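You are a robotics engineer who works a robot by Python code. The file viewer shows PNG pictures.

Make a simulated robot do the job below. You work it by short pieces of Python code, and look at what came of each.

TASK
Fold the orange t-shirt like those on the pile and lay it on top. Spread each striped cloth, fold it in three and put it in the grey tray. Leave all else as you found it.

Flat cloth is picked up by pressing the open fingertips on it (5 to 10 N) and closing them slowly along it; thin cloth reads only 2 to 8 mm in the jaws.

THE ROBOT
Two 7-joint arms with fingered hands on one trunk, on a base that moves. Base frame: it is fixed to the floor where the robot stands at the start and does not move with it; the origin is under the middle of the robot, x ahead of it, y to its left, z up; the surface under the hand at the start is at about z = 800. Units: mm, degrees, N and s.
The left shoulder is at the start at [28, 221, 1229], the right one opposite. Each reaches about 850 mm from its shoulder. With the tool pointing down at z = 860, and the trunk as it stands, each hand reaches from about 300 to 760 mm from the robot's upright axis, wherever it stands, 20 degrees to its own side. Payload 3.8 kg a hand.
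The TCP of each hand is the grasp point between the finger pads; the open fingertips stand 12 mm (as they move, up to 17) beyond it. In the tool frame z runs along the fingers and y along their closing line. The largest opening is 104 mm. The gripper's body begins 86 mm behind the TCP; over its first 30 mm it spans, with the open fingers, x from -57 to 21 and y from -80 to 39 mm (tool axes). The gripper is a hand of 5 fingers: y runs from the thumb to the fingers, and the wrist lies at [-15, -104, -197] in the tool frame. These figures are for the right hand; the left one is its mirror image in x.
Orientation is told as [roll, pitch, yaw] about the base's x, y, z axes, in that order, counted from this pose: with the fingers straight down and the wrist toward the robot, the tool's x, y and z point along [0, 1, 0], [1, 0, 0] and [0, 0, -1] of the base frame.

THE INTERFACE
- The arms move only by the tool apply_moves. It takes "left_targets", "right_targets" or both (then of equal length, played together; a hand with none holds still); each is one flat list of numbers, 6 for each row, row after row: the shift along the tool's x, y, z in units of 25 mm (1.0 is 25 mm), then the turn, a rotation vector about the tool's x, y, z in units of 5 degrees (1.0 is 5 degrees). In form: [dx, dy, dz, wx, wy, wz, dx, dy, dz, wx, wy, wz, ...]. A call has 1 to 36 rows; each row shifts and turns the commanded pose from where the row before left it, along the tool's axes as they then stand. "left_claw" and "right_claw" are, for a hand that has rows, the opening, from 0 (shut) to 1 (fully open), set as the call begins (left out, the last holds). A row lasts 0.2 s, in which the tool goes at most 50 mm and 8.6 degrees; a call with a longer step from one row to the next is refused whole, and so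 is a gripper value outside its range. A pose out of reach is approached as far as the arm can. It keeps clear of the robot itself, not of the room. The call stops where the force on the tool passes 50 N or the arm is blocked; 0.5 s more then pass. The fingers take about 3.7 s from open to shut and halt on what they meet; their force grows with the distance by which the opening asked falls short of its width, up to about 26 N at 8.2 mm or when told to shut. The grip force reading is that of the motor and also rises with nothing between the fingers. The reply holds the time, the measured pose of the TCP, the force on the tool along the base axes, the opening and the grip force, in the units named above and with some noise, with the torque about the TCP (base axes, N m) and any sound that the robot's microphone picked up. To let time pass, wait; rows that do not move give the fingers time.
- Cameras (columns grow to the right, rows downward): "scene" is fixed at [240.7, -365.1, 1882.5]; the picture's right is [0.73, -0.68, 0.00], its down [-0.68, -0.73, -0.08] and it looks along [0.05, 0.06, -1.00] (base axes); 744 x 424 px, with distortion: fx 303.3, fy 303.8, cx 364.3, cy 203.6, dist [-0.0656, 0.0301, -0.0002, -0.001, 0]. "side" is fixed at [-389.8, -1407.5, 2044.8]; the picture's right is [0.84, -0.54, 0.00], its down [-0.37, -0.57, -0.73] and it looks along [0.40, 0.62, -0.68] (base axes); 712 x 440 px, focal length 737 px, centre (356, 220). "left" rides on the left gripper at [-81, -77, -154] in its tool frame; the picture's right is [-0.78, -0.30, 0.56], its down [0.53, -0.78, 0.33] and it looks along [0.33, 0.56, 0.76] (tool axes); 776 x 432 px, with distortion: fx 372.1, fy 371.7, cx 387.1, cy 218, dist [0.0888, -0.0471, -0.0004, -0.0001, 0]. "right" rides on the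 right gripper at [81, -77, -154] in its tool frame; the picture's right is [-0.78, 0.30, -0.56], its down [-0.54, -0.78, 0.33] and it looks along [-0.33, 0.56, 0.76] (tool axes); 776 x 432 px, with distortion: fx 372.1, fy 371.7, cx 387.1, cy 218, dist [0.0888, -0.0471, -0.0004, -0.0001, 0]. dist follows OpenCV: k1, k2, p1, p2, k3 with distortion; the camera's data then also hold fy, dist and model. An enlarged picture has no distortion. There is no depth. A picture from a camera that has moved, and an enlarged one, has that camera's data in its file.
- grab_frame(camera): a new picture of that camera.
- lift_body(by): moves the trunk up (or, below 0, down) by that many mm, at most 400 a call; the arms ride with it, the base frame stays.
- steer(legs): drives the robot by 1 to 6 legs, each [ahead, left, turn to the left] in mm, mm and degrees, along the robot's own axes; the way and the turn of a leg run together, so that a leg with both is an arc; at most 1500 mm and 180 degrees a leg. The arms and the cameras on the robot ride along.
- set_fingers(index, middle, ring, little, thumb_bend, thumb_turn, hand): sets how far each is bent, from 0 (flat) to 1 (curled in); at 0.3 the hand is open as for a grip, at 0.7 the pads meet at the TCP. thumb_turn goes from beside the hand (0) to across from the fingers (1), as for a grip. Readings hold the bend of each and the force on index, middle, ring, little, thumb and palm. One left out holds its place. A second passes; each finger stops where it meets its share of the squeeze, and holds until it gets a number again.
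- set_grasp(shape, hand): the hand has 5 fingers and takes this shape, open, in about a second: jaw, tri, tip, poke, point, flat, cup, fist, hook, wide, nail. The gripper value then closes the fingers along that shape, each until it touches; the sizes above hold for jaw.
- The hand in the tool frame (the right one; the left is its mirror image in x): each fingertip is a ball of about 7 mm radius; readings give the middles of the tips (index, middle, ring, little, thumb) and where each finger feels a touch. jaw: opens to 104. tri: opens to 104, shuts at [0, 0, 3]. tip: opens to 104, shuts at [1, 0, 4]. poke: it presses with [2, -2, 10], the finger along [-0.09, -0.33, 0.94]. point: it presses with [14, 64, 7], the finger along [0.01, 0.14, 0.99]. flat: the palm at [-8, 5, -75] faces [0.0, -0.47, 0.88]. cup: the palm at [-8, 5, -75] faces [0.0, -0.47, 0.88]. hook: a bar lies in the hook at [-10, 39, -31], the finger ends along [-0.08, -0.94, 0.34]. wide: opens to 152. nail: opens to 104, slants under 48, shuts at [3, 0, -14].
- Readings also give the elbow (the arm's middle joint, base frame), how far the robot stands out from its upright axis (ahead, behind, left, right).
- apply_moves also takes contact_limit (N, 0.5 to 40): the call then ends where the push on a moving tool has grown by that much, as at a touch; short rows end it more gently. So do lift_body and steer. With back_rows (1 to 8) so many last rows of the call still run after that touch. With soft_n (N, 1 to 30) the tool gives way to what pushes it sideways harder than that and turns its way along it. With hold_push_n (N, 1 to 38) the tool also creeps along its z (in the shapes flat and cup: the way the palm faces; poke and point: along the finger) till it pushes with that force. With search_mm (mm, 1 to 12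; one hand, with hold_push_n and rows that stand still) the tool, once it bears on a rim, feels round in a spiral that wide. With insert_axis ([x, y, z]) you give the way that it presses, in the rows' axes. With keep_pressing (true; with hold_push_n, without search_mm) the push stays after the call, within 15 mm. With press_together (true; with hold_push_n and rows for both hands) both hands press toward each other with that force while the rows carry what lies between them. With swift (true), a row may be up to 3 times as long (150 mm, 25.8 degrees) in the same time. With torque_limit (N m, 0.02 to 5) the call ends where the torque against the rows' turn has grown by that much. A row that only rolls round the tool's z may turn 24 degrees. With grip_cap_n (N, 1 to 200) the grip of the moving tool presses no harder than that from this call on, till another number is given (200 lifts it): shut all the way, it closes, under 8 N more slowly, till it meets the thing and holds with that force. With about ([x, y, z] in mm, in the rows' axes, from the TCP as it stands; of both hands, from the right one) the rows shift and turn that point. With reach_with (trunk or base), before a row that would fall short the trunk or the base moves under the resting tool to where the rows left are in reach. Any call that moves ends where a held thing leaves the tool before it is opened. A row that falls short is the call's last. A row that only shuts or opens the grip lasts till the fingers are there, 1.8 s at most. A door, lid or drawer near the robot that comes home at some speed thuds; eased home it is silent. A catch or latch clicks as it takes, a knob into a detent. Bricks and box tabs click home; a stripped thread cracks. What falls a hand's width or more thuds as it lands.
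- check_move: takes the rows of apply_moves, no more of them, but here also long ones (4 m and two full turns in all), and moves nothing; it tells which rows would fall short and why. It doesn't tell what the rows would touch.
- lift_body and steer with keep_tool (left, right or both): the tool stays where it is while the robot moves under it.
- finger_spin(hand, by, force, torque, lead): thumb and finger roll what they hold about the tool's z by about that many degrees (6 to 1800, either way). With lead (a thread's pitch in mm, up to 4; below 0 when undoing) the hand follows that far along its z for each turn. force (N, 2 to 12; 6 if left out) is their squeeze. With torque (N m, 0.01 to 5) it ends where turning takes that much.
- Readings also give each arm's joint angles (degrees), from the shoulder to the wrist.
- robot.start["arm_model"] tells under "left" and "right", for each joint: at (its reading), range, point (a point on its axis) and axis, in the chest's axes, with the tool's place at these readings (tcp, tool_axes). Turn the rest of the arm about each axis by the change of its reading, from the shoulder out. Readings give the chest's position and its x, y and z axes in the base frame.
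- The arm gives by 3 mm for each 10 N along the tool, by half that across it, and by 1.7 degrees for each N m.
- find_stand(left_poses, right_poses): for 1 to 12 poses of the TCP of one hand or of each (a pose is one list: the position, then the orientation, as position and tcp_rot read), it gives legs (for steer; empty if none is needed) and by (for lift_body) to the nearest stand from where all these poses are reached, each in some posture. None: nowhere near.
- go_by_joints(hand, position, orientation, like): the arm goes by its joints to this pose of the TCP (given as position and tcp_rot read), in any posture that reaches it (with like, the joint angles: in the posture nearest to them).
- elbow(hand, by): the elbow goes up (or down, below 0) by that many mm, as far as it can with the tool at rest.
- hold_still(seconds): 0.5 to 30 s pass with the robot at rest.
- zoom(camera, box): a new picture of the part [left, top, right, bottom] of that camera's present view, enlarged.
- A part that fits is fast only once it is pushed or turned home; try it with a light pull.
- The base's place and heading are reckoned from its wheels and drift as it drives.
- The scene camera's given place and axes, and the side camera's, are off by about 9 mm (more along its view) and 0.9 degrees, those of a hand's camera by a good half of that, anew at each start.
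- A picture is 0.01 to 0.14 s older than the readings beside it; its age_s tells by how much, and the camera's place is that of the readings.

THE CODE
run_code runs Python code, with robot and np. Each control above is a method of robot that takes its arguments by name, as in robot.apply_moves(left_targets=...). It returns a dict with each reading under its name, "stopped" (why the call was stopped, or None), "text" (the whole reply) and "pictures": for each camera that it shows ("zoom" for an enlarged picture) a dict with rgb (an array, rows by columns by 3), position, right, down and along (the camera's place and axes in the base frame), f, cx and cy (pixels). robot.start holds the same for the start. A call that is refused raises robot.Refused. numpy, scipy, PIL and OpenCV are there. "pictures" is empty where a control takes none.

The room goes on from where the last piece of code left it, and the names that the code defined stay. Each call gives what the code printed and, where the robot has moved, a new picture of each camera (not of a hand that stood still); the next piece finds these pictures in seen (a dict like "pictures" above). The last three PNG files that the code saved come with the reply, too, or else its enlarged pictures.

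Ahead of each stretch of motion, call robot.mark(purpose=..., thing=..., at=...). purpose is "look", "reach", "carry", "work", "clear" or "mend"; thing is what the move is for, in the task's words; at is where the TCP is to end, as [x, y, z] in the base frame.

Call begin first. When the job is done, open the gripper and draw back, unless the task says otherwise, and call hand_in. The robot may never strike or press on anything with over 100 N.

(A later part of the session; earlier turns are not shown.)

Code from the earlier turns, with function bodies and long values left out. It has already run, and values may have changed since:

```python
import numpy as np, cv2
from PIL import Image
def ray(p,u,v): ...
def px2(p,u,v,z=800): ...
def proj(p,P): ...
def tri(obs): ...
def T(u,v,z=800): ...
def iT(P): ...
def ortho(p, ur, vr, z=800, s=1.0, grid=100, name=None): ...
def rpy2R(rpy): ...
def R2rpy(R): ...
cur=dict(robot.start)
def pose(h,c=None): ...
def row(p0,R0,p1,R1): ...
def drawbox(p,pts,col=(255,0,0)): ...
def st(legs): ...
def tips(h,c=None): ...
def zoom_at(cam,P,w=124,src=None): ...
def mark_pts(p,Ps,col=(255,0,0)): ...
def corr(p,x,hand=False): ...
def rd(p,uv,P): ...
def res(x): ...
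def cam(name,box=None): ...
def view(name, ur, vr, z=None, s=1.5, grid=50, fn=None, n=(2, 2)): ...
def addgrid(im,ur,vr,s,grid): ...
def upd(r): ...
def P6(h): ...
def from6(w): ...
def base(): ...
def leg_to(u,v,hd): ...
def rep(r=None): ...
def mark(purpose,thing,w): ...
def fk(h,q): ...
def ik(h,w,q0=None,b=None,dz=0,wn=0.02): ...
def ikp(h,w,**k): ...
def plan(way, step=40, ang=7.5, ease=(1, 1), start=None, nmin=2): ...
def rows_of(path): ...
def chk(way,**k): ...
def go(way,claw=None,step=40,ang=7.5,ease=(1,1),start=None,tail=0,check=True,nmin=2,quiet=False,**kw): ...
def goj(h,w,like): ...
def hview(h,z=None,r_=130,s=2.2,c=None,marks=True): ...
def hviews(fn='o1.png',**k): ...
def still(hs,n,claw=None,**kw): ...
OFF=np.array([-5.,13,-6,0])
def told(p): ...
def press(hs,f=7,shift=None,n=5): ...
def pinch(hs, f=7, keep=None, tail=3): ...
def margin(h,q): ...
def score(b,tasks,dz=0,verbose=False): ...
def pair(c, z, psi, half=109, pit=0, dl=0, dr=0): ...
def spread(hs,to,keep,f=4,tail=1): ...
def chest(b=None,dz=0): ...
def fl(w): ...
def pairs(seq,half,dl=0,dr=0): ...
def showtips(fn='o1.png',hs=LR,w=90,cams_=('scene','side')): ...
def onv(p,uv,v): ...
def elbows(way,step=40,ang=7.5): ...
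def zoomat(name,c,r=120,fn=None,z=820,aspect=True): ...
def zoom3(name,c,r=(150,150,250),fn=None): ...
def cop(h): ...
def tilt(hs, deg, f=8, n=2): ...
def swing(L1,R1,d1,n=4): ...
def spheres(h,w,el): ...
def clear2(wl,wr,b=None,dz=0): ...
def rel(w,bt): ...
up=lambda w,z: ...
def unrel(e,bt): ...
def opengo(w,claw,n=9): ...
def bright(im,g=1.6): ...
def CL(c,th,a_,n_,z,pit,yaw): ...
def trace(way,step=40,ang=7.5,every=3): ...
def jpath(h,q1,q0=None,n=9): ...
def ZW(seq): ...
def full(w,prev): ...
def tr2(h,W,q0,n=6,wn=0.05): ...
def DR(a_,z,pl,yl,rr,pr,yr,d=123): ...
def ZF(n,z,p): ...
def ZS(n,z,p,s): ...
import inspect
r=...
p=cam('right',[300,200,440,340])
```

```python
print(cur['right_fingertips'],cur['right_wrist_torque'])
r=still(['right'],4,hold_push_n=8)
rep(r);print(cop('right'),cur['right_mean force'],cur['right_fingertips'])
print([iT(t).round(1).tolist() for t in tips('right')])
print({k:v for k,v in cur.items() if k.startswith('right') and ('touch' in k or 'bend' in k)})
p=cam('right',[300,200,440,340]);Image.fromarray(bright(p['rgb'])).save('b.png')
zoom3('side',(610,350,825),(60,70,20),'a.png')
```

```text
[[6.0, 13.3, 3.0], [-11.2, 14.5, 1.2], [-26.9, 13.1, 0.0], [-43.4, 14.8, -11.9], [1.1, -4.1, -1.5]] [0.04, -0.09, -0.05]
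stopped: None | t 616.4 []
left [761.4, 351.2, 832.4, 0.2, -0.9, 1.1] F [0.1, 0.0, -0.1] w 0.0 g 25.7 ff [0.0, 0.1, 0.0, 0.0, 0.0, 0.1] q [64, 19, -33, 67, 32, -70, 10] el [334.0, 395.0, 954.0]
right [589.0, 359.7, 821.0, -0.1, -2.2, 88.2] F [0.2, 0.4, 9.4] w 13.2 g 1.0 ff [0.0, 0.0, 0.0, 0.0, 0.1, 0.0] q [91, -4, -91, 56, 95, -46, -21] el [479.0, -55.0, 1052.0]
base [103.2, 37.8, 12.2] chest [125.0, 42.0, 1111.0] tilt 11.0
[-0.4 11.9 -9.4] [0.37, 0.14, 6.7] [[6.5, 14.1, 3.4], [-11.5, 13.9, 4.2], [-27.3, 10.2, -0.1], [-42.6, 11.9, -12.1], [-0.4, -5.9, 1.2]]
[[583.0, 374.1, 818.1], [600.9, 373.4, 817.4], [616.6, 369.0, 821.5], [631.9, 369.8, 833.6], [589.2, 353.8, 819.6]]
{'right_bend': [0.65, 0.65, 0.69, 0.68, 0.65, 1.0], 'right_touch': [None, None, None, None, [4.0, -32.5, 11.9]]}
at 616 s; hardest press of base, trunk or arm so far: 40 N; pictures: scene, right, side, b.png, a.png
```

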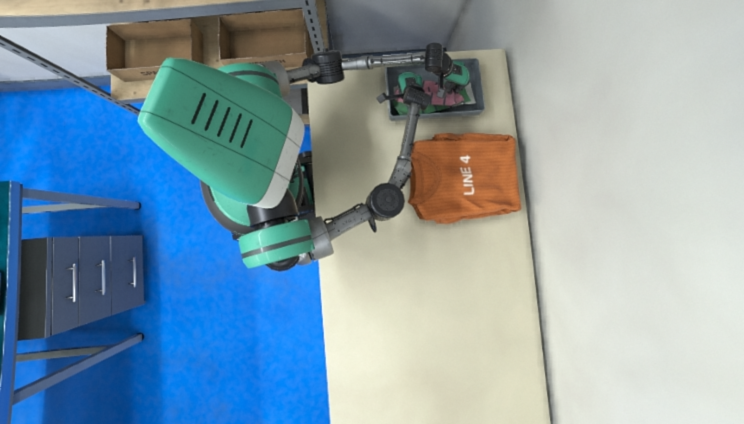

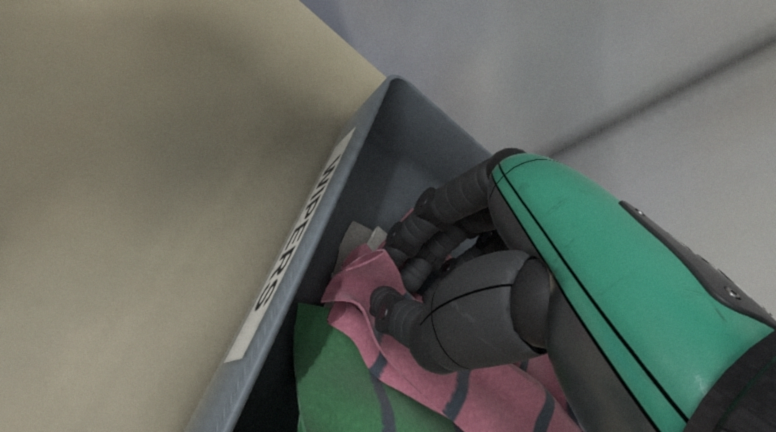

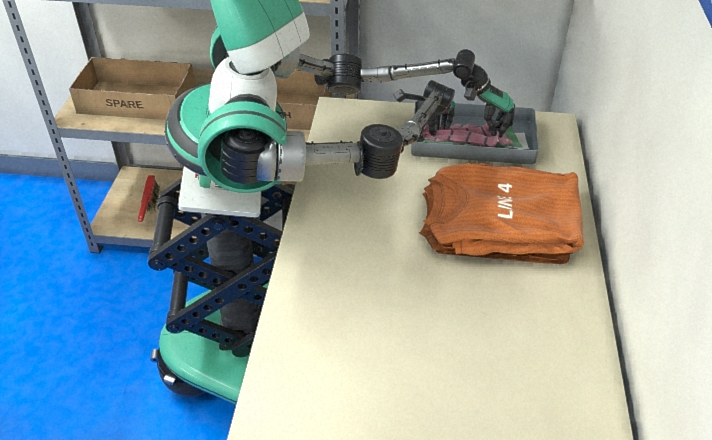

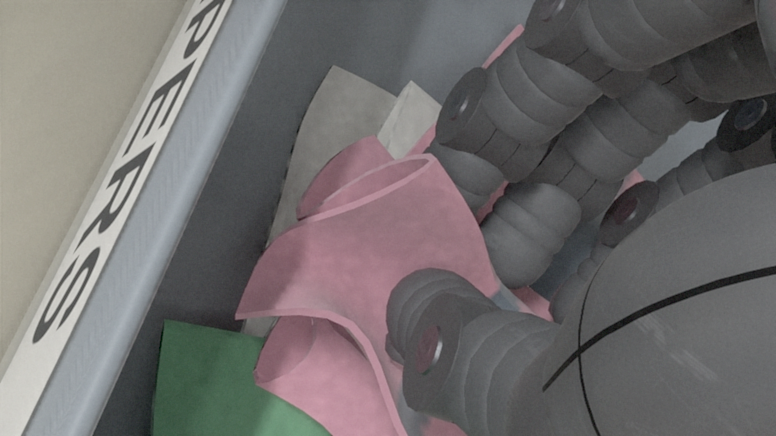

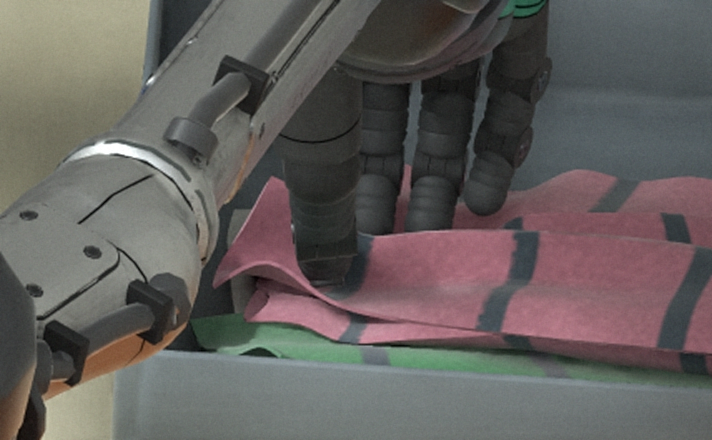

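```python
p=P6('right')
r=go({'right':[(p[0],p[1]+18,p[2],0,1,88)]},claw={'right':0.36},nmin=4,ease=(0,0),check=False,quiet=True,tail=3,hold_push_n=8)
rep(r);print(cop('right'),cur['right_mean force'],cur['right_fingertips'],cur['right_touch'])
print([iT(t).round(1).tolist() for t in tips('right')])
p=cam('right',[280,170,460,370]);Image.fromarray(bright(p['rgb'])).save('b.png')
zoom3('side',(700,350,830),(170,90,40),'a.png')
```

```text
stopped: None | t 618.3 []
left [762.1, 351.0, 832.7, 0.2, -0.9, 1.1] F [0.1, -0.1, -0.2] w 0.0 g 25.9 ff [0.0, 0.1, 0.1, 0.1, 0.0, 0.0] q [64, 19, -33, 66, 32, -70, 10] el [335.0, 394.0, 955.0]
right [588.8, 376.4, 820.9, -0.0, 1.4, 87.9] F [-1.0, -0.7, 9.0] w 38.9 g 0.1 ff [0.0, 0.0, 0.0, 0.0, 0.0, 0.0] q [91, -12, -91, 45, 96, -51, -23] el [462.0, -19.0, 1057.0]
base [103.2, 37.8, 12.2] chest [125.0, 42.0, 1111.0] tilt 11.0
[ -7.5 -17.   -9. ] [0.39, 0.85, 8.48] [[5.5, 26.0, 4.3], [-11.5, 26.4, 4.2], [-28.5, 26.0, -0.9], [-43.5, 28.5, -11.8], [-0.1, -30.9, 4.2]] [None, None, None, None, [4.0, -32.5, 11.9]]
[[584.2, 402.5, 816.0], [601.2, 402.3, 816.1], [618.2, 401.4, 821.2], [633.3, 403.6, 832.0], [587.8, 345.4, 817.5]]
at 618 s; hardest press of base, trunk or arm so far: 40 N; pictures: scene, right, side, b.png, a.png
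```

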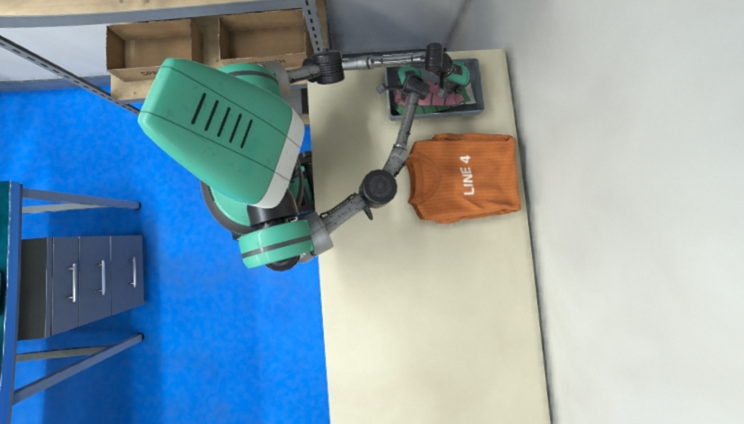

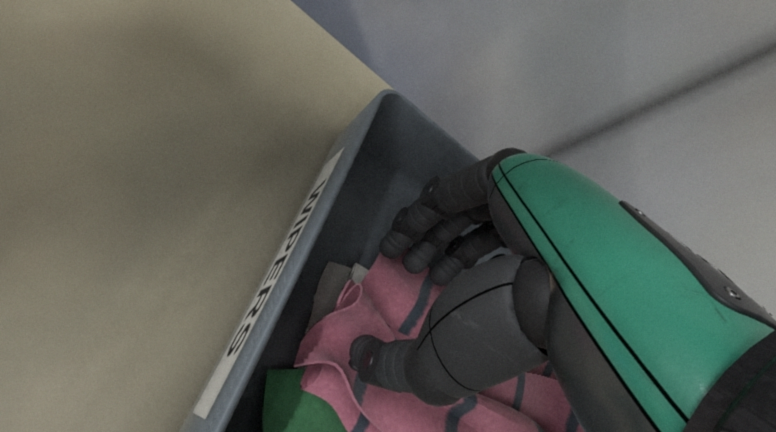

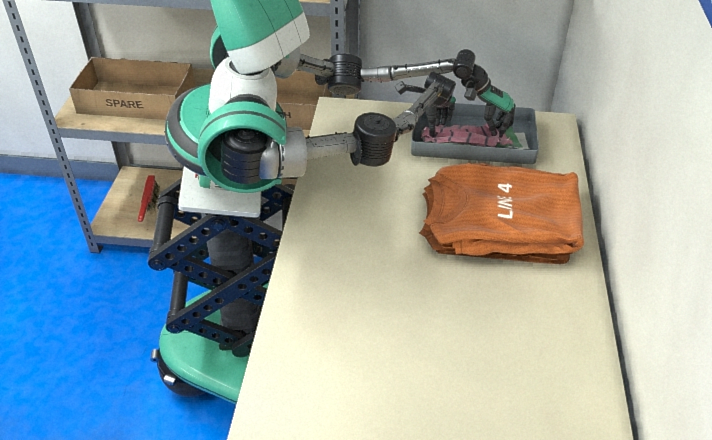

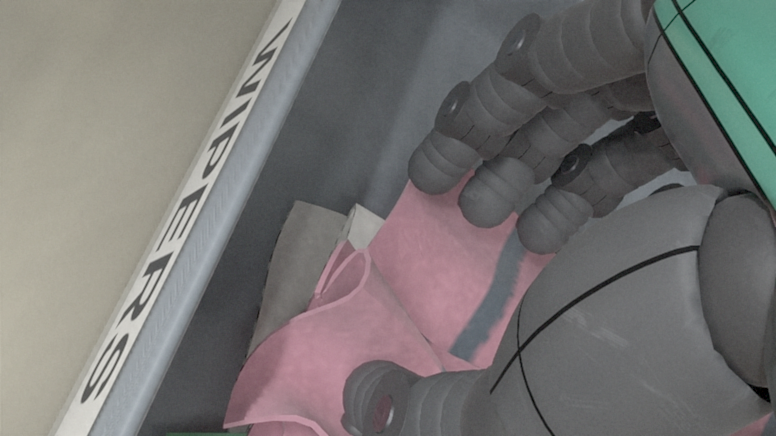

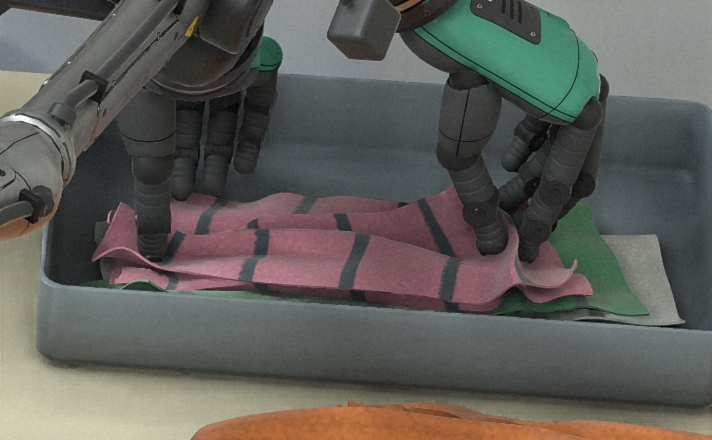

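```python
mark('work','pink striped cloth',(792,351,816))
r=go({'left':[(763,351,820,0,2,1)]},quiet=True)
r=press(['left'],7,n=5)
rep(r);print(cop('left'),cur['left_mean force'],cur['left_fingertips'],cur['left_touch'])
print([iT(t).round(1).tolist() for t in tips('left')])
p=cam('left',[300,130,540,400]);Image.fromarray(bright(p['rgb'],1.3)).save('b.png')
zoom3('side',(790,340,825),(80,70,20),'a.png')
```

```text
rows 2 ['every row is in reach']
stopped: None | t 620.9 []
left [762.6, 351.0, 816.5, -0.2, 1.5, 0.6] F [0.6, 0.6, 5.8] w 0.0 g 25.6 ff [0.0, 0.0, 0.1, 0.0, 0.0, 0.0] q [65, 17, -33, 62, 33, -69, 8] el [341.0, 388.0, 958.0]
right [588.4, 376.1, 820.6, 0.0, 1.3, 87.9] F [-0.8, -0.9, 8.2] w 37.0 g 0.0 ff [0.1, 0.0, 0.0, 0.0, 0.1, 0.0] q [91, -12, -91, 46, 96, -51, -23] el [462.0, -20.0, 1056.0]
base [103.2, 37.8, 12.2] chest [125.0, 41.0, 1111.0] tilt 10.9
[-14.7  -2.7  -5.8] [0.13, 0.31, 3.66] [[-7.4, 7.9, 5.3], [8.5, 4.1, 4.3], [26.6, 0.4, 0.1], [42.4, 2.2, -12.3], [-5.9, -6.2, 1.8]] [None, None, None, None, [-3.5, -36.3, 12.0]]
[[770.5, 343.7, 811.0], [766.5, 359.6, 812.1], [762.7, 377.6, 816.3], [764.7, 393.5, 828.6], [756.4, 345.1, 814.9]]
at 621 s; hardest press of base, trunk or arm so far: 40 N; pictures: scene, left, side, b.png, a.png
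```

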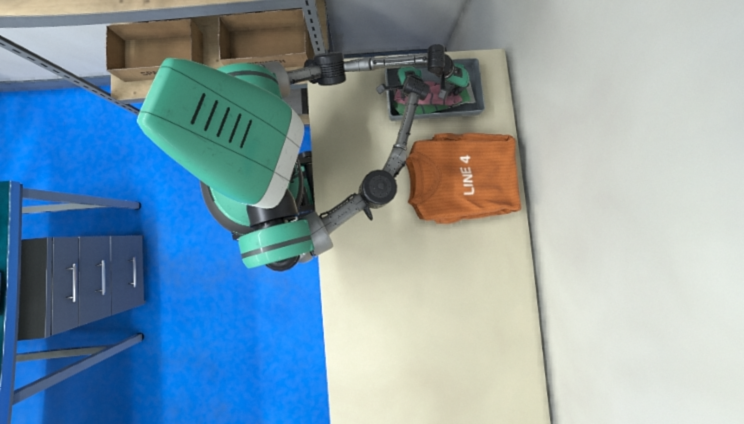

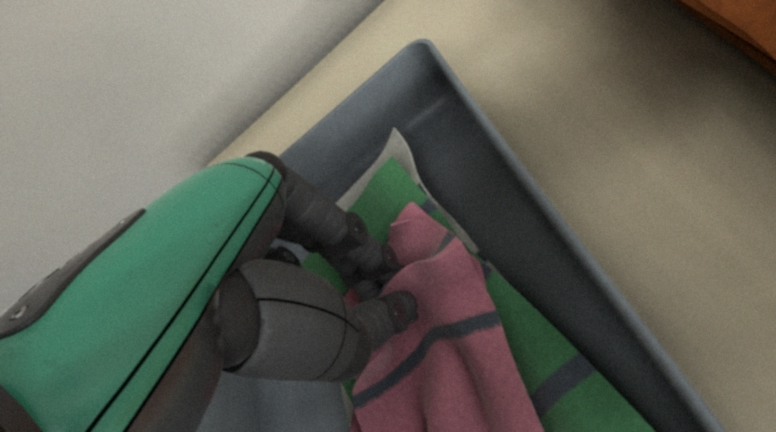

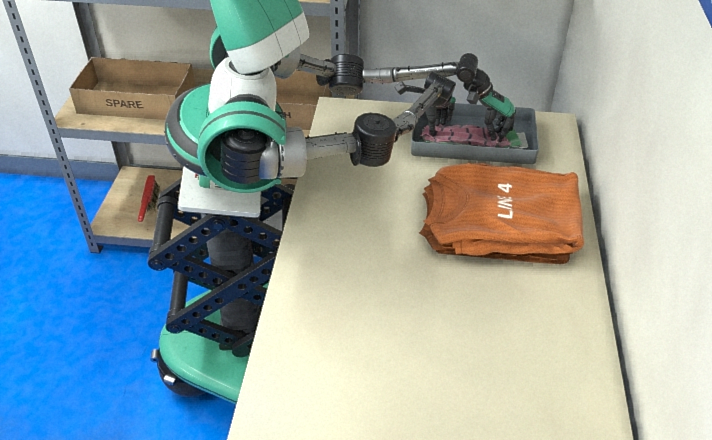

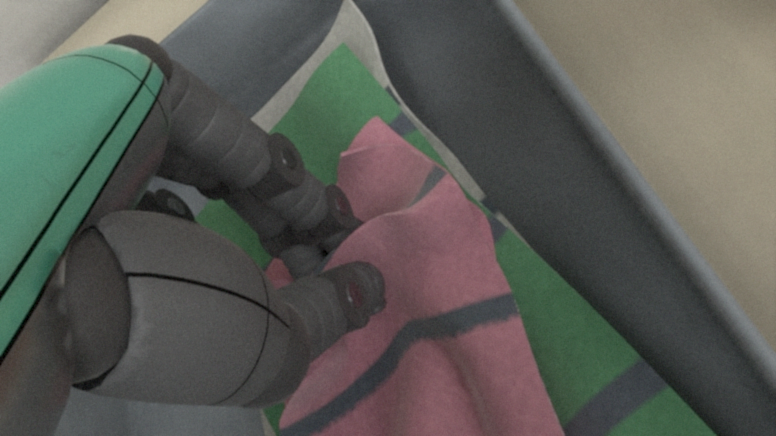

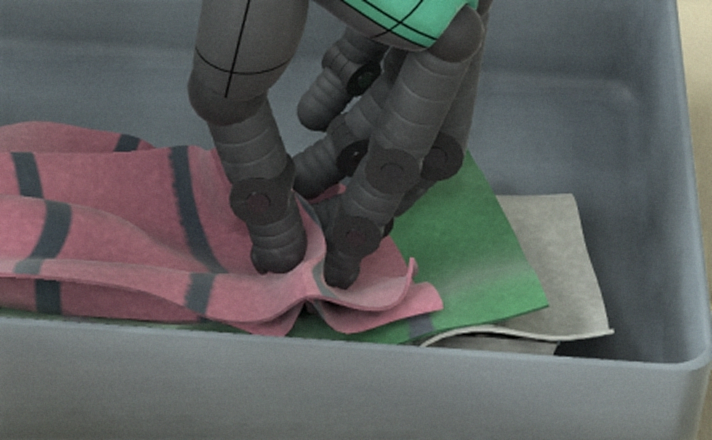

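```python
p=P6('left')
r=go({'left':[(p[0]+16,p[1],p[2],0,2.5,1)]},claw={'left':0.28},nmin=5,ease=(0,0),check=False,quiet=True,tail=2,hold_push_n=6)
rep(r);print(cop('left'),cur['left_mean force'],cur['left_fingertips'])
print([iT(t).round(1).tolist() for t in tips('left')])
p=cam('left',[300,130,540,400]);Image.fromarray(bright(p['rgb'],1.3)).save('b.png')
zoom3('side',(790,340,825),(80,70,20),'a.png')
```

```text
stopped: None | t 622.9 []
left [779.0, 351.5, 813.5, 0.3, 2.8, 1.0] F [0.9, -0.1, 3.8] w 21.4 g 3.6 ff [0.0, 0.0, 0.0, 0.1, 0.0, 0.0] q [70, 14, -34, 52, 33, -67, 6] el [358.0, 373.0, 975.0]
right [588.9, 376.5, 820.6, -0.1, 1.3, 87.9] F [0.5, 0.0, 7.7] w 37.6 g 0.2 ff [0.0, 0.0, 0.1, 0.0, 0.0, 0.1] q [91, -12, -91, 46, 96, -51, -23] el [462.0, -20.0, 1056.0]
base [103.3, 37.9, 12.2] chest [125.0, 42.0, 1111.0] tilt 10.9
[-8.9  1.1 -3.8] [-0.33, 0.79, 3.91] [[-5.7, 15.2, 2.4], [11.3, 16.7, 2.3], [26.9, 16.6, 0.9], [43.6, 19.2, -12.3], [-1.2, -3.7, -1.1]]
[[794.2, 346.1, 810.3], [795.4, 363.1, 810.4], [795.1, 378.7, 811.9], [798.0, 395.4, 825.1], [775.4, 350.2, 814.8]]
at 623 s; hardest press of base, trunk or arm so far: 40 N; pictures: scene, left, side, b.png, a.png
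```

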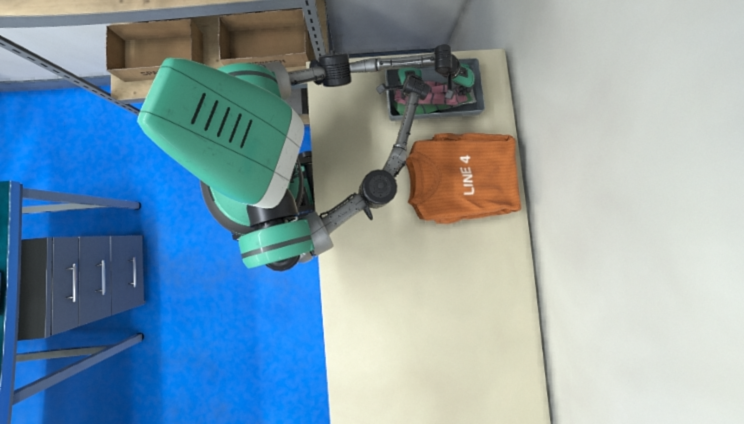

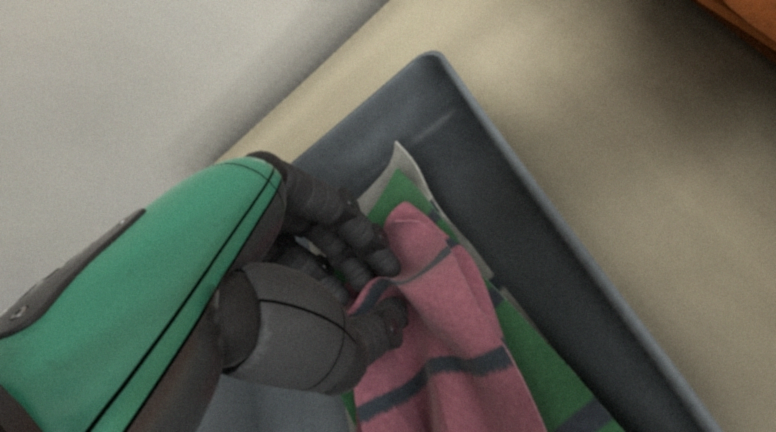

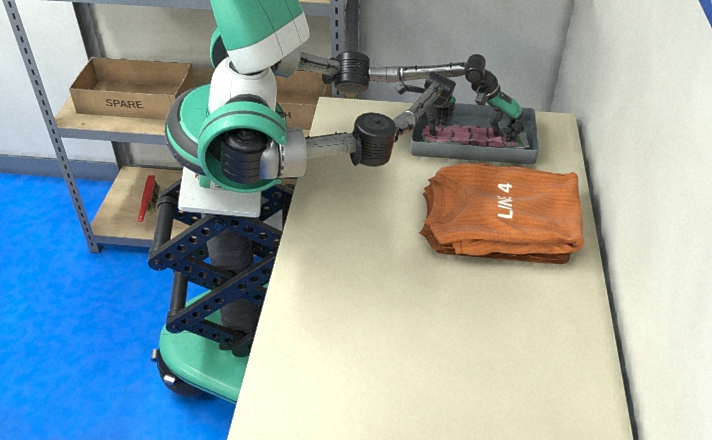

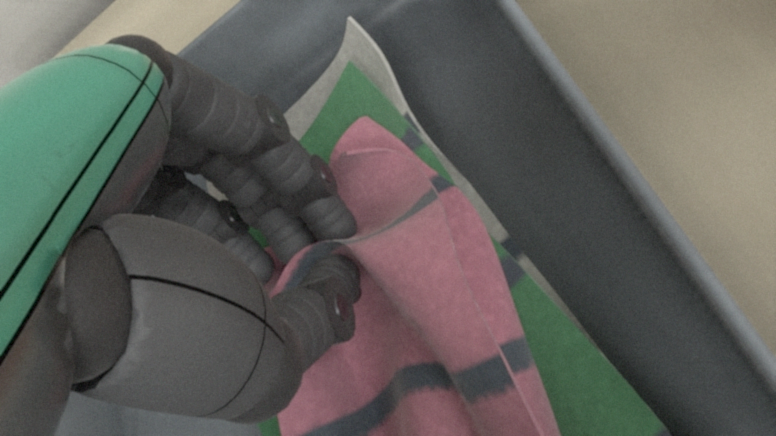

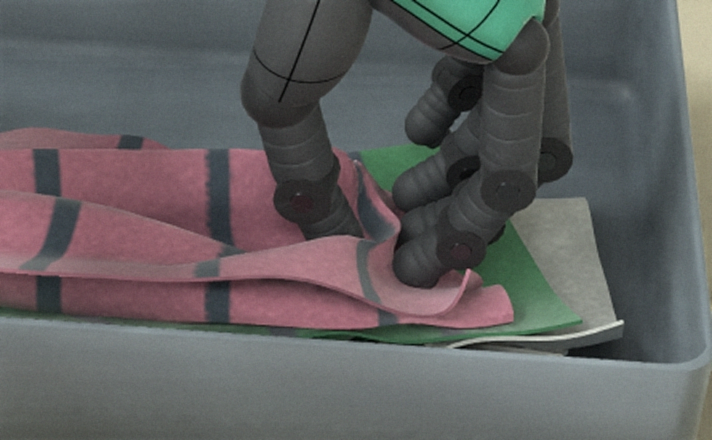

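```python
p=P6('left')
r=go({'left':[(p[0]+13,p[1],p[2],0,8,1)]},claw={'left':0.36},nmin=5,ease=(0,0),check=False,quiet=True,tail=2,hold_push_n=4)
rep(r);print(cop('left'),cur['left_mean force'],cur['left_fingertips'])
print([iT(t).round(1).tolist() for t in tips('left')])
p=cam('left',[300,130,540,400]);Image.fromarray(bright(p['rgb'],1.3)).save('b.png')
zoom3('side',(790,340,825),(80,70,20),'a.png')
```

```text
stopped: None | t 625.4 []
left [792.8, 351.5, 815.3, 0.1, 8.0, 1.0] F [1.1, -0.8, 4.2] w 30.0 g 2.1 ff [0.0, 0.1, 0.0, 0.0, 0.0, 0.0] q [80, 6, -34, 31, 34, -66, 0] el [388.0, 342.0, 1022.0]
right [589.3, 376.6, 820.5, -0.1, 1.3, 88.0] F [1.3, 0.0, 7.5] w 38.0 g 0.1 ff [0.0, 0.0, 0.1, 0.1, 0.1, 0.1] q [91, -12, -91, 45, 96, -51, -23] el [462.0, -20.0, 1056.0]
base [103.3, 37.9, 12.2] chest [125.0, 42.0, 1111.0] tilt 10.9
[-0.  -5.2 -4.3] [-0.03, 0.45, 5.03] [[-5.6, 18.9, 3.2], [10.3, 22.4, 3.0], [27.8, 18.0, 0.9], [43.5, 19.2, -12.1], [0.4, -20.1, 2.1]]
[[811.1, 346.2, 809.5], [814.3, 362.2, 809.2], [810.0, 379.6, 812.0], [812.7, 395.3, 824.7], [772.6, 351.5, 816.0]]
at 625 s; hardest press of base, trunk or arm so far: 40 N; pictures: scene, left, side, b.png, a.png
```

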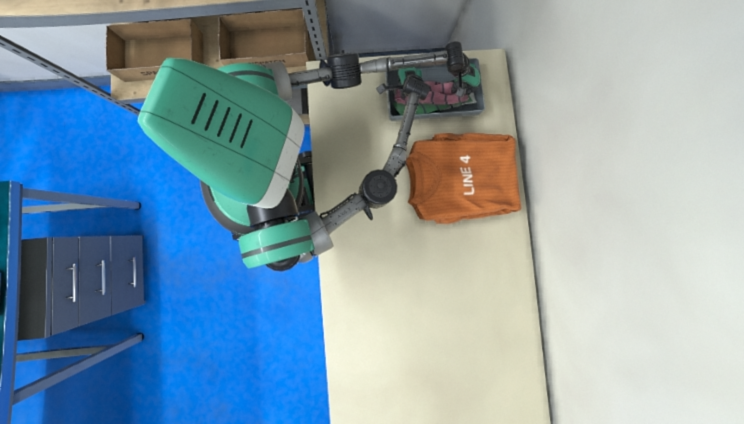

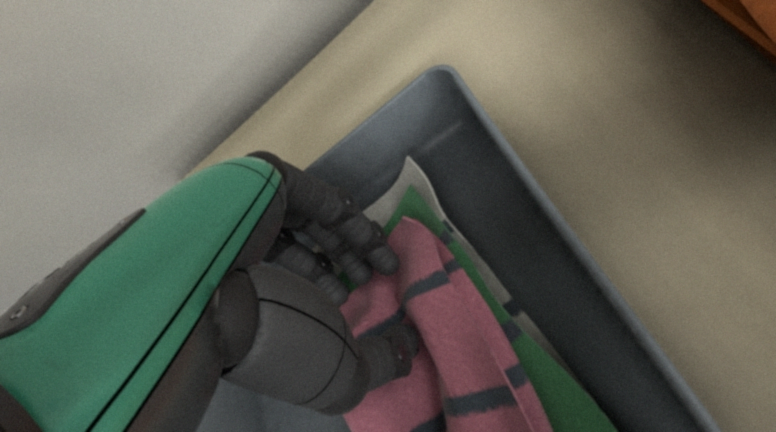

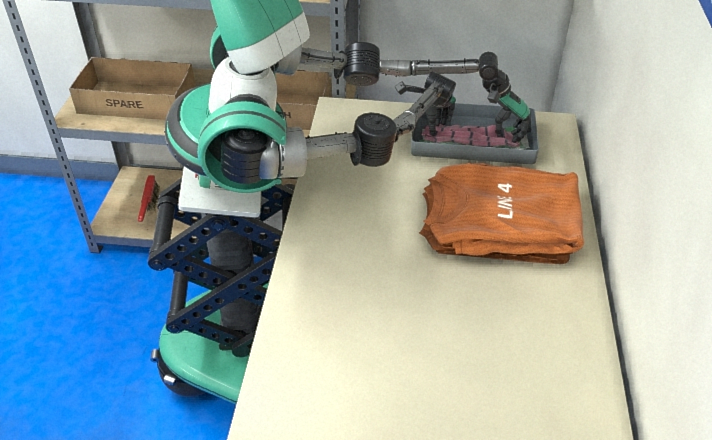

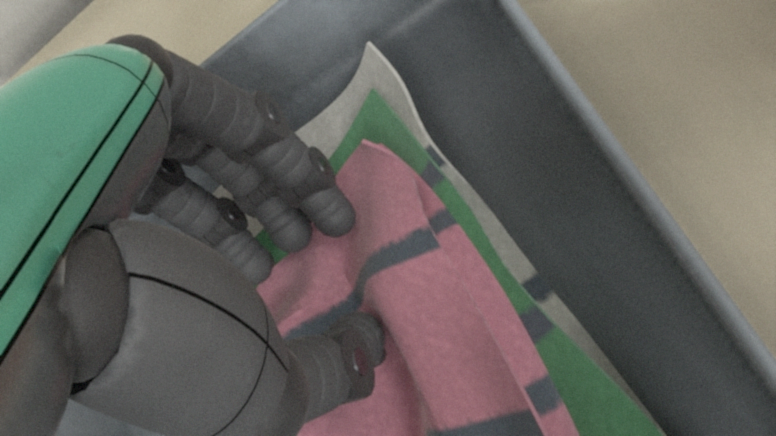

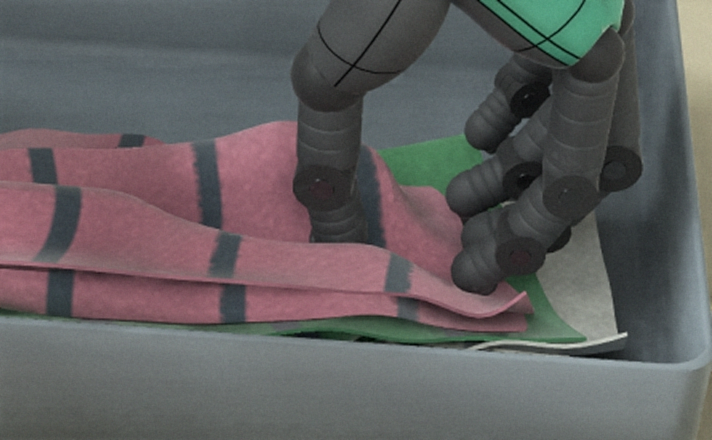

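```python
mark('clear','pink striped cloth',(780,345,930))
r=go({'left':[(790,351,850,0,4,1),(780,345,930,0,0,-4)],'right':[(589,375,855,0,0,88),(585,335,935,0,-6,84)]},claw={'left':0.36,'right':0.36})
zoom3('side',(700,350,830),(170,90,40),'a.png')
view('scene',(520,900),(220,480),z=815,s=2.4,fn='c.png',n=(2,1),grid=20)
p=cam('right',[200,130,620,432]);Image.fromarray(bright(p['rgb'],1.3)).save('b.png')
```

```text
rows 6 ['every row is in reach']
stopped: None | t 627.3 []
left [779.4, 345.9, 927.2, -0.1, 0.1, -4.0] F [0.2, 0.0, -0.5] w 37.3 g 0.1 ff [0.0, 0.1, 0.1, 0.0, 0.0, 0.0] q [77, 15, -31, 59, 37, -78, 2] el [369.0, 384.0, 1009.0]
right [585.5, 334.0, 930.9, 0.1, -6.1, 83.9] F [-0.1, 0.1, -1.0] w 36.3 g 0.1 ff [0.0, 0.0, 0.0, 0.0, 0.0, 0.0] q [100, 7, -87, 74, 93, -50, -6] el [500.0, -109.0, 1102.0]
base [103.2, 37.8, 12.2] chest [126.0, 42.0, 1112.0] tilt 11.0
at 627 s; hardest press of base, trunk or arm so far: 40 N; pictures: scene, right, left, side, a.png, c.png, b.png
```

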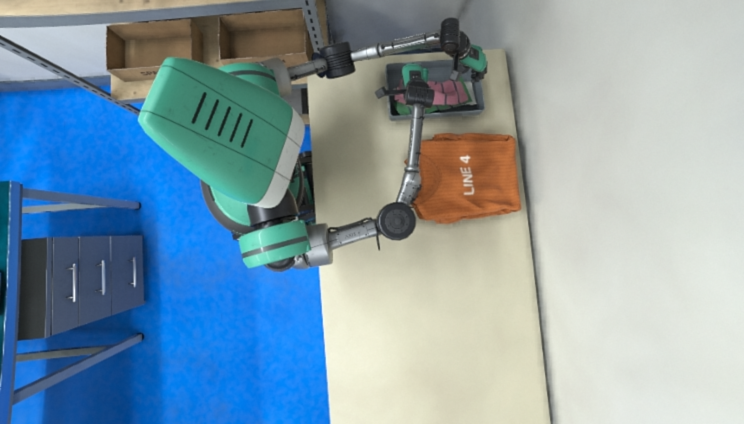

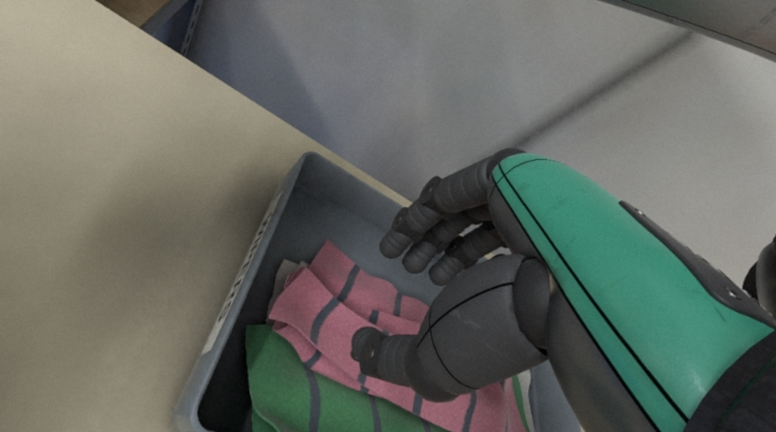

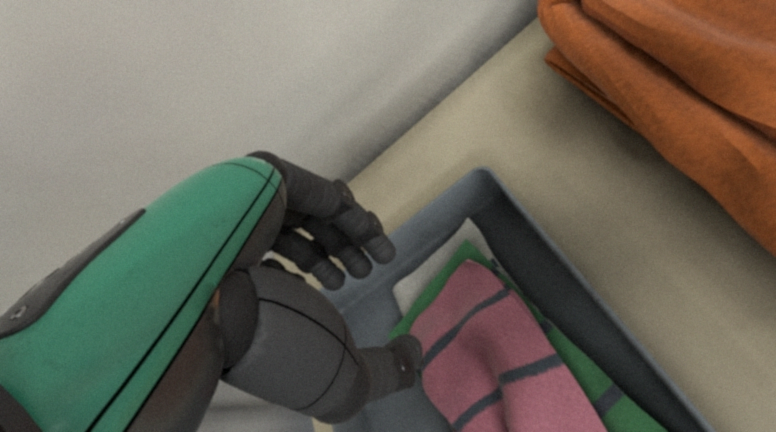

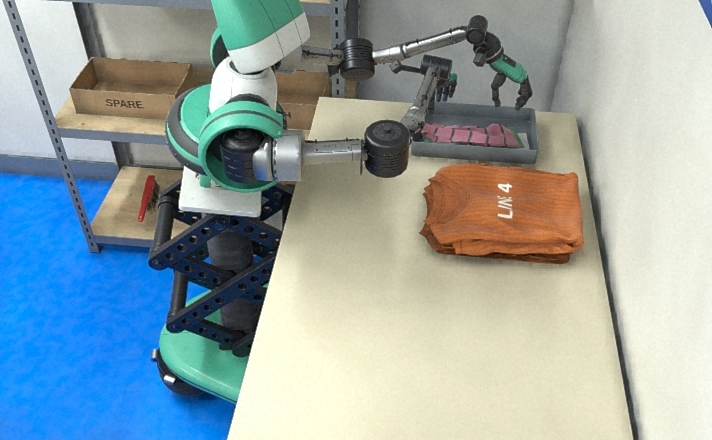

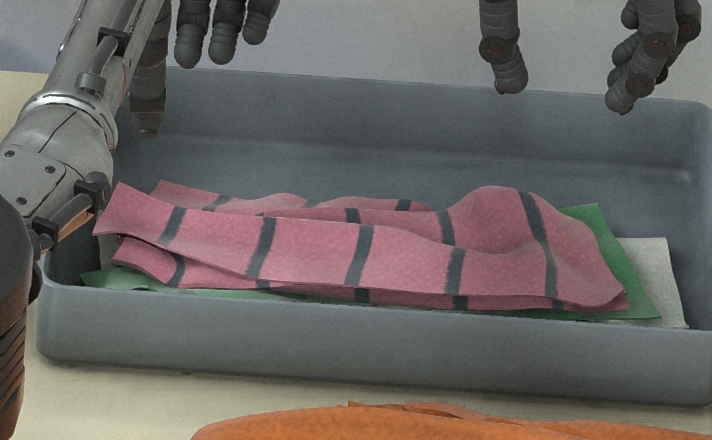

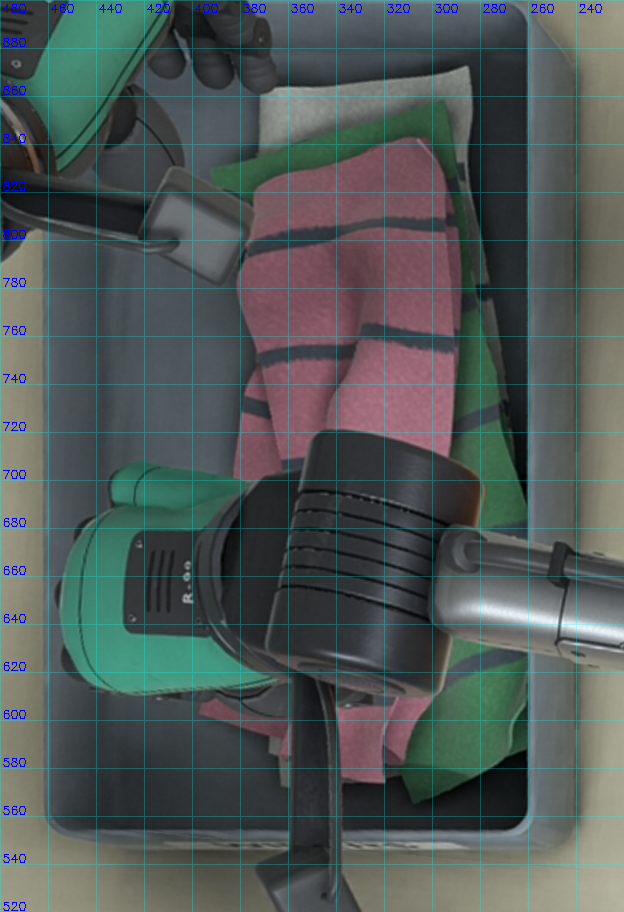

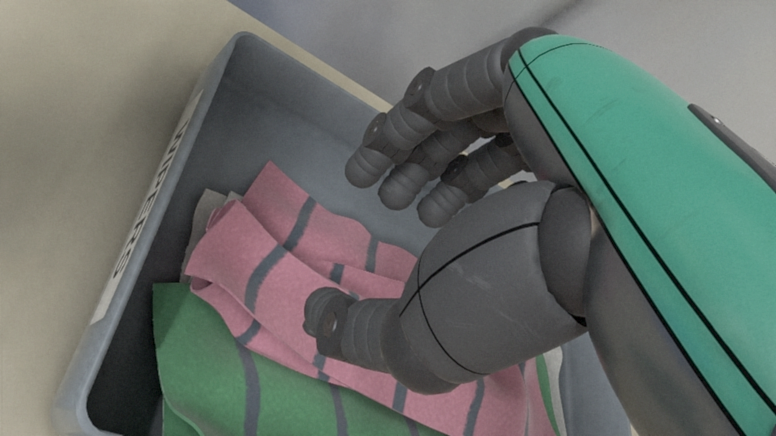

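```python
pr=cam('right',[250,220,410,390]);Image.fromarray(bright(pr['rgb'],1.3)).save('b.png')
ps=zoom3('side',(620,350,825),(70,70,20),'a.png')
pl=cam('left',[380,220,680,432]);Image.fromarray(bright(pl['rgb'],1.3)).save('c.png')
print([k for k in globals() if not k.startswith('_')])
```

```text
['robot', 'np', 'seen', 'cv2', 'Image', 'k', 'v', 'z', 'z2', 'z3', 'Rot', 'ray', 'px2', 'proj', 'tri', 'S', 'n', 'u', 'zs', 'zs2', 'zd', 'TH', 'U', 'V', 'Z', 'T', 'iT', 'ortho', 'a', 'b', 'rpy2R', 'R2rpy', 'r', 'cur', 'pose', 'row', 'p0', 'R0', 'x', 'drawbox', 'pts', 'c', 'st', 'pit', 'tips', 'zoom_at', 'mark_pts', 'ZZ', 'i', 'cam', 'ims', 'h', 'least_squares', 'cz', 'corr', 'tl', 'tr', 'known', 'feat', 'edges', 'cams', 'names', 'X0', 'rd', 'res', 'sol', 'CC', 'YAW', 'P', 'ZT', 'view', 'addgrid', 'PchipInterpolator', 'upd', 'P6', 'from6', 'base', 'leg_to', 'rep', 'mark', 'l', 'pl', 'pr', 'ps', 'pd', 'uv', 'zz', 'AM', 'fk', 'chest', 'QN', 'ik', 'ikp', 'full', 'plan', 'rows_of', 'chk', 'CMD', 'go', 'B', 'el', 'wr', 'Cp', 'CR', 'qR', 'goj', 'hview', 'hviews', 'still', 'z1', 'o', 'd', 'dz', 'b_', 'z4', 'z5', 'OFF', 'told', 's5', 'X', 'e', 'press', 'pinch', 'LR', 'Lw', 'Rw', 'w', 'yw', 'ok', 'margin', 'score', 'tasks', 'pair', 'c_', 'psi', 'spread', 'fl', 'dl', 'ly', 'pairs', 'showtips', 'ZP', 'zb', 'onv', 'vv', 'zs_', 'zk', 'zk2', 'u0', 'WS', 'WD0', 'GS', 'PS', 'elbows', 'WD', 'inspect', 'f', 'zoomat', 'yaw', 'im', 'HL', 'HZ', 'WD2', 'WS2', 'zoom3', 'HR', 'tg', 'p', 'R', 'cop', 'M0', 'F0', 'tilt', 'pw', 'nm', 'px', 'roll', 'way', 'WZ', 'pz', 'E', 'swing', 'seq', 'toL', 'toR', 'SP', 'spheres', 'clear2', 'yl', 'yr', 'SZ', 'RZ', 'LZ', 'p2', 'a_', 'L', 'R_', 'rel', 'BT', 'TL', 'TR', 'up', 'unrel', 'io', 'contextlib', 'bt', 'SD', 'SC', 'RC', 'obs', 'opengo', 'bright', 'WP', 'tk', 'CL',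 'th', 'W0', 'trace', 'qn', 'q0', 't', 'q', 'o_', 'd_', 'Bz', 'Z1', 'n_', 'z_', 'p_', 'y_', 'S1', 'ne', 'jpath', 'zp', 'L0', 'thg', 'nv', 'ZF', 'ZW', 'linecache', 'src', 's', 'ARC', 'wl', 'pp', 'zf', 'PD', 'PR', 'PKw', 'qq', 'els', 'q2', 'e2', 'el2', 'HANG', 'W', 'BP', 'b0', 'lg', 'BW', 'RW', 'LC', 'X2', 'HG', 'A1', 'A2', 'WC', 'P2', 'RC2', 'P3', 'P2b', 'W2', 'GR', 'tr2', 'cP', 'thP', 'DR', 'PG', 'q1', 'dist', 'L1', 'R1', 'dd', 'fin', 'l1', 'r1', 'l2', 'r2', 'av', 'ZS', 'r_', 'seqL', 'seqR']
at 627 s; hardest press of base, trunk or arm so far: 40 N; pictures: b.png, a.png, c.png
```

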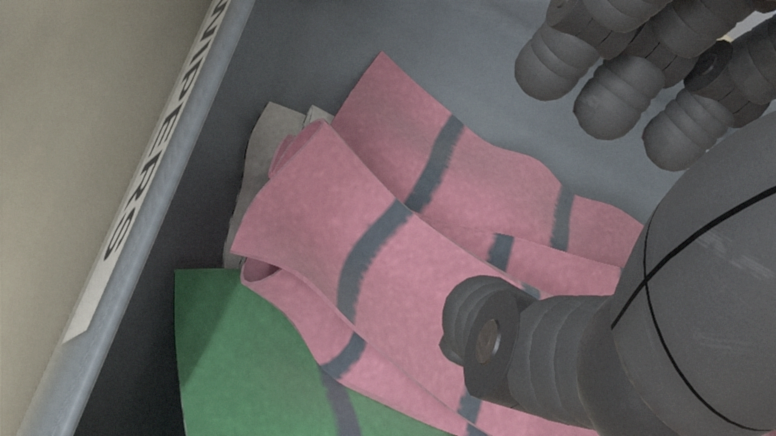

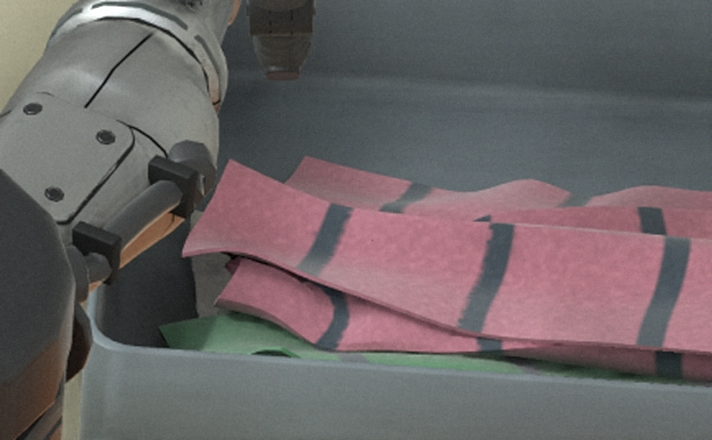

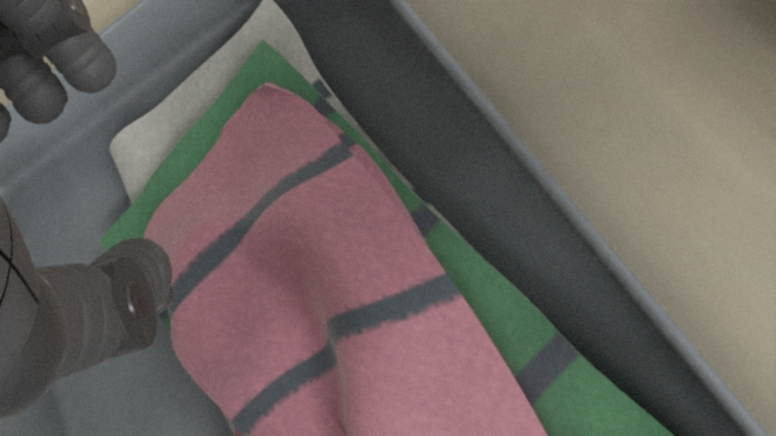

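```python
for nm_,a_,b_ in [('top corner',(232,253),(184,256)),('crest',(322,121),(231,160)),('bottom corner',(383,52),(305,157)),('hinge',(243,283),(216,303)),('crest s1',(400,202),(340,205)),('topedge s1',(345,318),(312,272)),('hinge s1',(330,378),(330,345)),('leftfold s2',(503,236),(485,218)),('bottom s1',(457,118),(422,184)),('green corner',(175,270),(160,326))]:
    X,e=tri([(pr,*a_),(told(ps),*b_)]);print(nm_,iT(X).round(1),np.round(e,1))
print('left fold near',[iT(px2(pr,290,135,z_)).round() for z_ in (812,818,824)])
print('grey corner',[iT(px2(pr,270,102,z_)).round() for z_ in (800,808)])
print(OFF)
```

```text
top corner [562.3 336.9 822.2] [1.4 1.4]
crest [573.6 382.7 823.2] [1.2 1.2]
bottom corner [596.2 435.2 789.6] [0.4 0.4]
hinge [572.2 335.3 807.8] [1.5 1.5]
crest s1 [605.9 370.8 819. ] [0.5 0.5]
topedge s1 [598.2 331.4 823.3] [1.7 1.7]
hinge s1 [604.9 319.3 807.7] [1.5 1.5]
leftfold s2 [647.4 377.3 813.3] [0.3 0.3]
bottom s1 [630.5 422.8 791.6] [0.4 0.4]
green corner [556.1 335.3 798.3] [2.3 2.3]
left fold near [array([568., 379., 812.]), array([566., 376., 818.]), array([565., 373., 824.])]
grey corner [array([562., 393., 800.]), array([560., 389., 808.])]
[-8. 17. -6.  0.]
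at 627 s; hardest press of base, trunk or arm so far: 40 N; pictures: none, as the robot has not moved
```

```python
way={'left':[(790,385,985,0,0,-4)],'right':[(662,348,868,0,4,88)]}
print(chk(way))
print(chk({'left':[(790,385,985,0,0,-4),(790,385,985,0,0,-4),(790,385,985,0,0,-4)],'right':[(662,348,868,0,4,88),(662,348,820,0,4,88),(662,395,820,0,5,88)]}))
```

```text
rows 5 ['right hand would fall short: row 5 (row 5: joint 2 at its end (1 is at the shoulder); short by 4.0 mm and 0.0 degrees; the last pose is in reach with the trunk moved by -150.0 mm; with reach_with the robot looks for a place from which the rows are in reach)']
False
rows 7 ['right hand would fall short: row 4, 5, 6, 7 (row 4: joint 2 at its end (1 is at the shoulder); short by 11.0 mm and 0.0 degrees; the last pose is in reach with the trunk moved by -150.0 mm; with reach_with the robot looks for a place from which the rows are in reach)']
False
at 627 s; hardest press of base, trunk or arm so far: 40 N; pictures: scene, side
```

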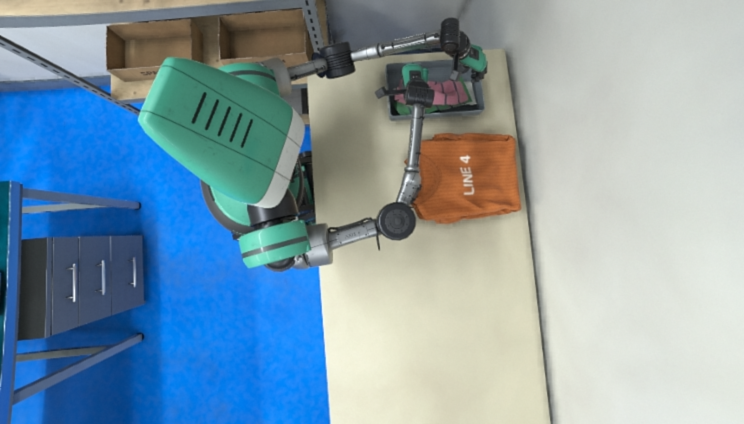

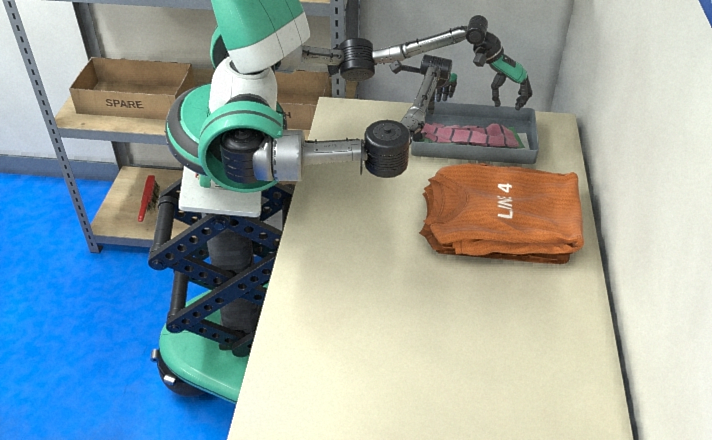

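```python
for u_,ro,yw in [(660,0,76),(660,6,80),(660,-6,80),(645,0,80),(645,0,72),(650,8,76),(650,-8,76),(635,0,80)]:
    print((u_,ro,yw),end=' ')
    dv=np.array([np.cos(np.radians(yw)),np.sin(np.radians(yw))])
    chk({'left':[(790,385,985,0,0,-4)]*3,'right':[(u_,348,868,ro,4,yw),(u_,348,820,ro,4,yw),(u_,392,820,ro,5,yw)]})
```

```text
(660, 0, 76) rows 7 ['right hand would fall short: row 6, 7 (row 6: joint 2 at its end (1 is at the shoulder); short by 20.0 mm and 1.0 degrees; the last pose is in reach with the trunk moved by -150.0 mm; with reach_with the robot looks for a place from which the rows are in reach)']
(660, 6, 80) rows 7 ['right hand would fall short: row 4, 5, 6, 7 (row 4: joint 2 at its end (1 is at the shoulder); short by 13.0 mm and 1.0 degrees; the last pose is in reach with the trunk moved by -150.0 mm; with reach_with the robot looks for a place from which the rows are in reach)']
(660, -6, 80) rows 7 ['right hand would fall short: row 6, 7 (row 6: joint 2 at its end (1 is at the shoulder); short by 12.0 mm and 0.0 degrees; the last pose is in reach with the trunk moved by -150.0 mm; with reach_with the robot looks for a place from which the rows are in reach)']
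(645, 0, 80) rows 7 ['right hand would fall short: row 6, 7 (row 6: joint 2 at its end (1 is at the shoulder); short by 14.0 mm and 0.0 degrees; the last pose is in reach with the trunk moved by -150.0 mm; with reach_with the robot looks for a place from which the rows are in reach)']
(645, 0, 72) rows 7 ['right hand would fall short: row 6, 7 (row 6: joint 2 at its end (1 is at the shoulder); short by 5.0 mm and 0.0 degrees; the last pose is in reach with the trunk moved by -150.0 mm; with reach_with the robot looks for a place from which the rows are in reach)']
(650, 8, 76) rows 7 ['right hand would fall short: row 5, 6, 7 (row 5: joint 2 at its end (1 is at the shoulder); short by 11.0 mm and 0.0 degrees; the last pose is in reach with the trunk moved by -150.0 mm; with reach_with the robot looks for a place from which the rows are in reach)']
(650, -8, 76) rows 7 ['right hand would fall short: row 7 (row 7: joint 2 at its end (1 is at the shoulder); short by 13.0 mm and 0.0 degrees; the last pose is in reach with the trunk moved by -150.0 mm; with reach_with the robot looks for a place from which the rows are in reach)']
(635, 0, 80) rows 7 ['right hand would fall short: row 6, 7 (row 6: joint 2 at its end (1 is at the shoulder); short by 7.0 mm and 0.0 degrees; the last pose is in reach with the trunk moved by -150.0 mm; with reach_with the robot looks for a place from which the rows are in reach)']
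at 627 s; hardest press of base, trunk or arm so far: 40 N; pictures: scene, side
```

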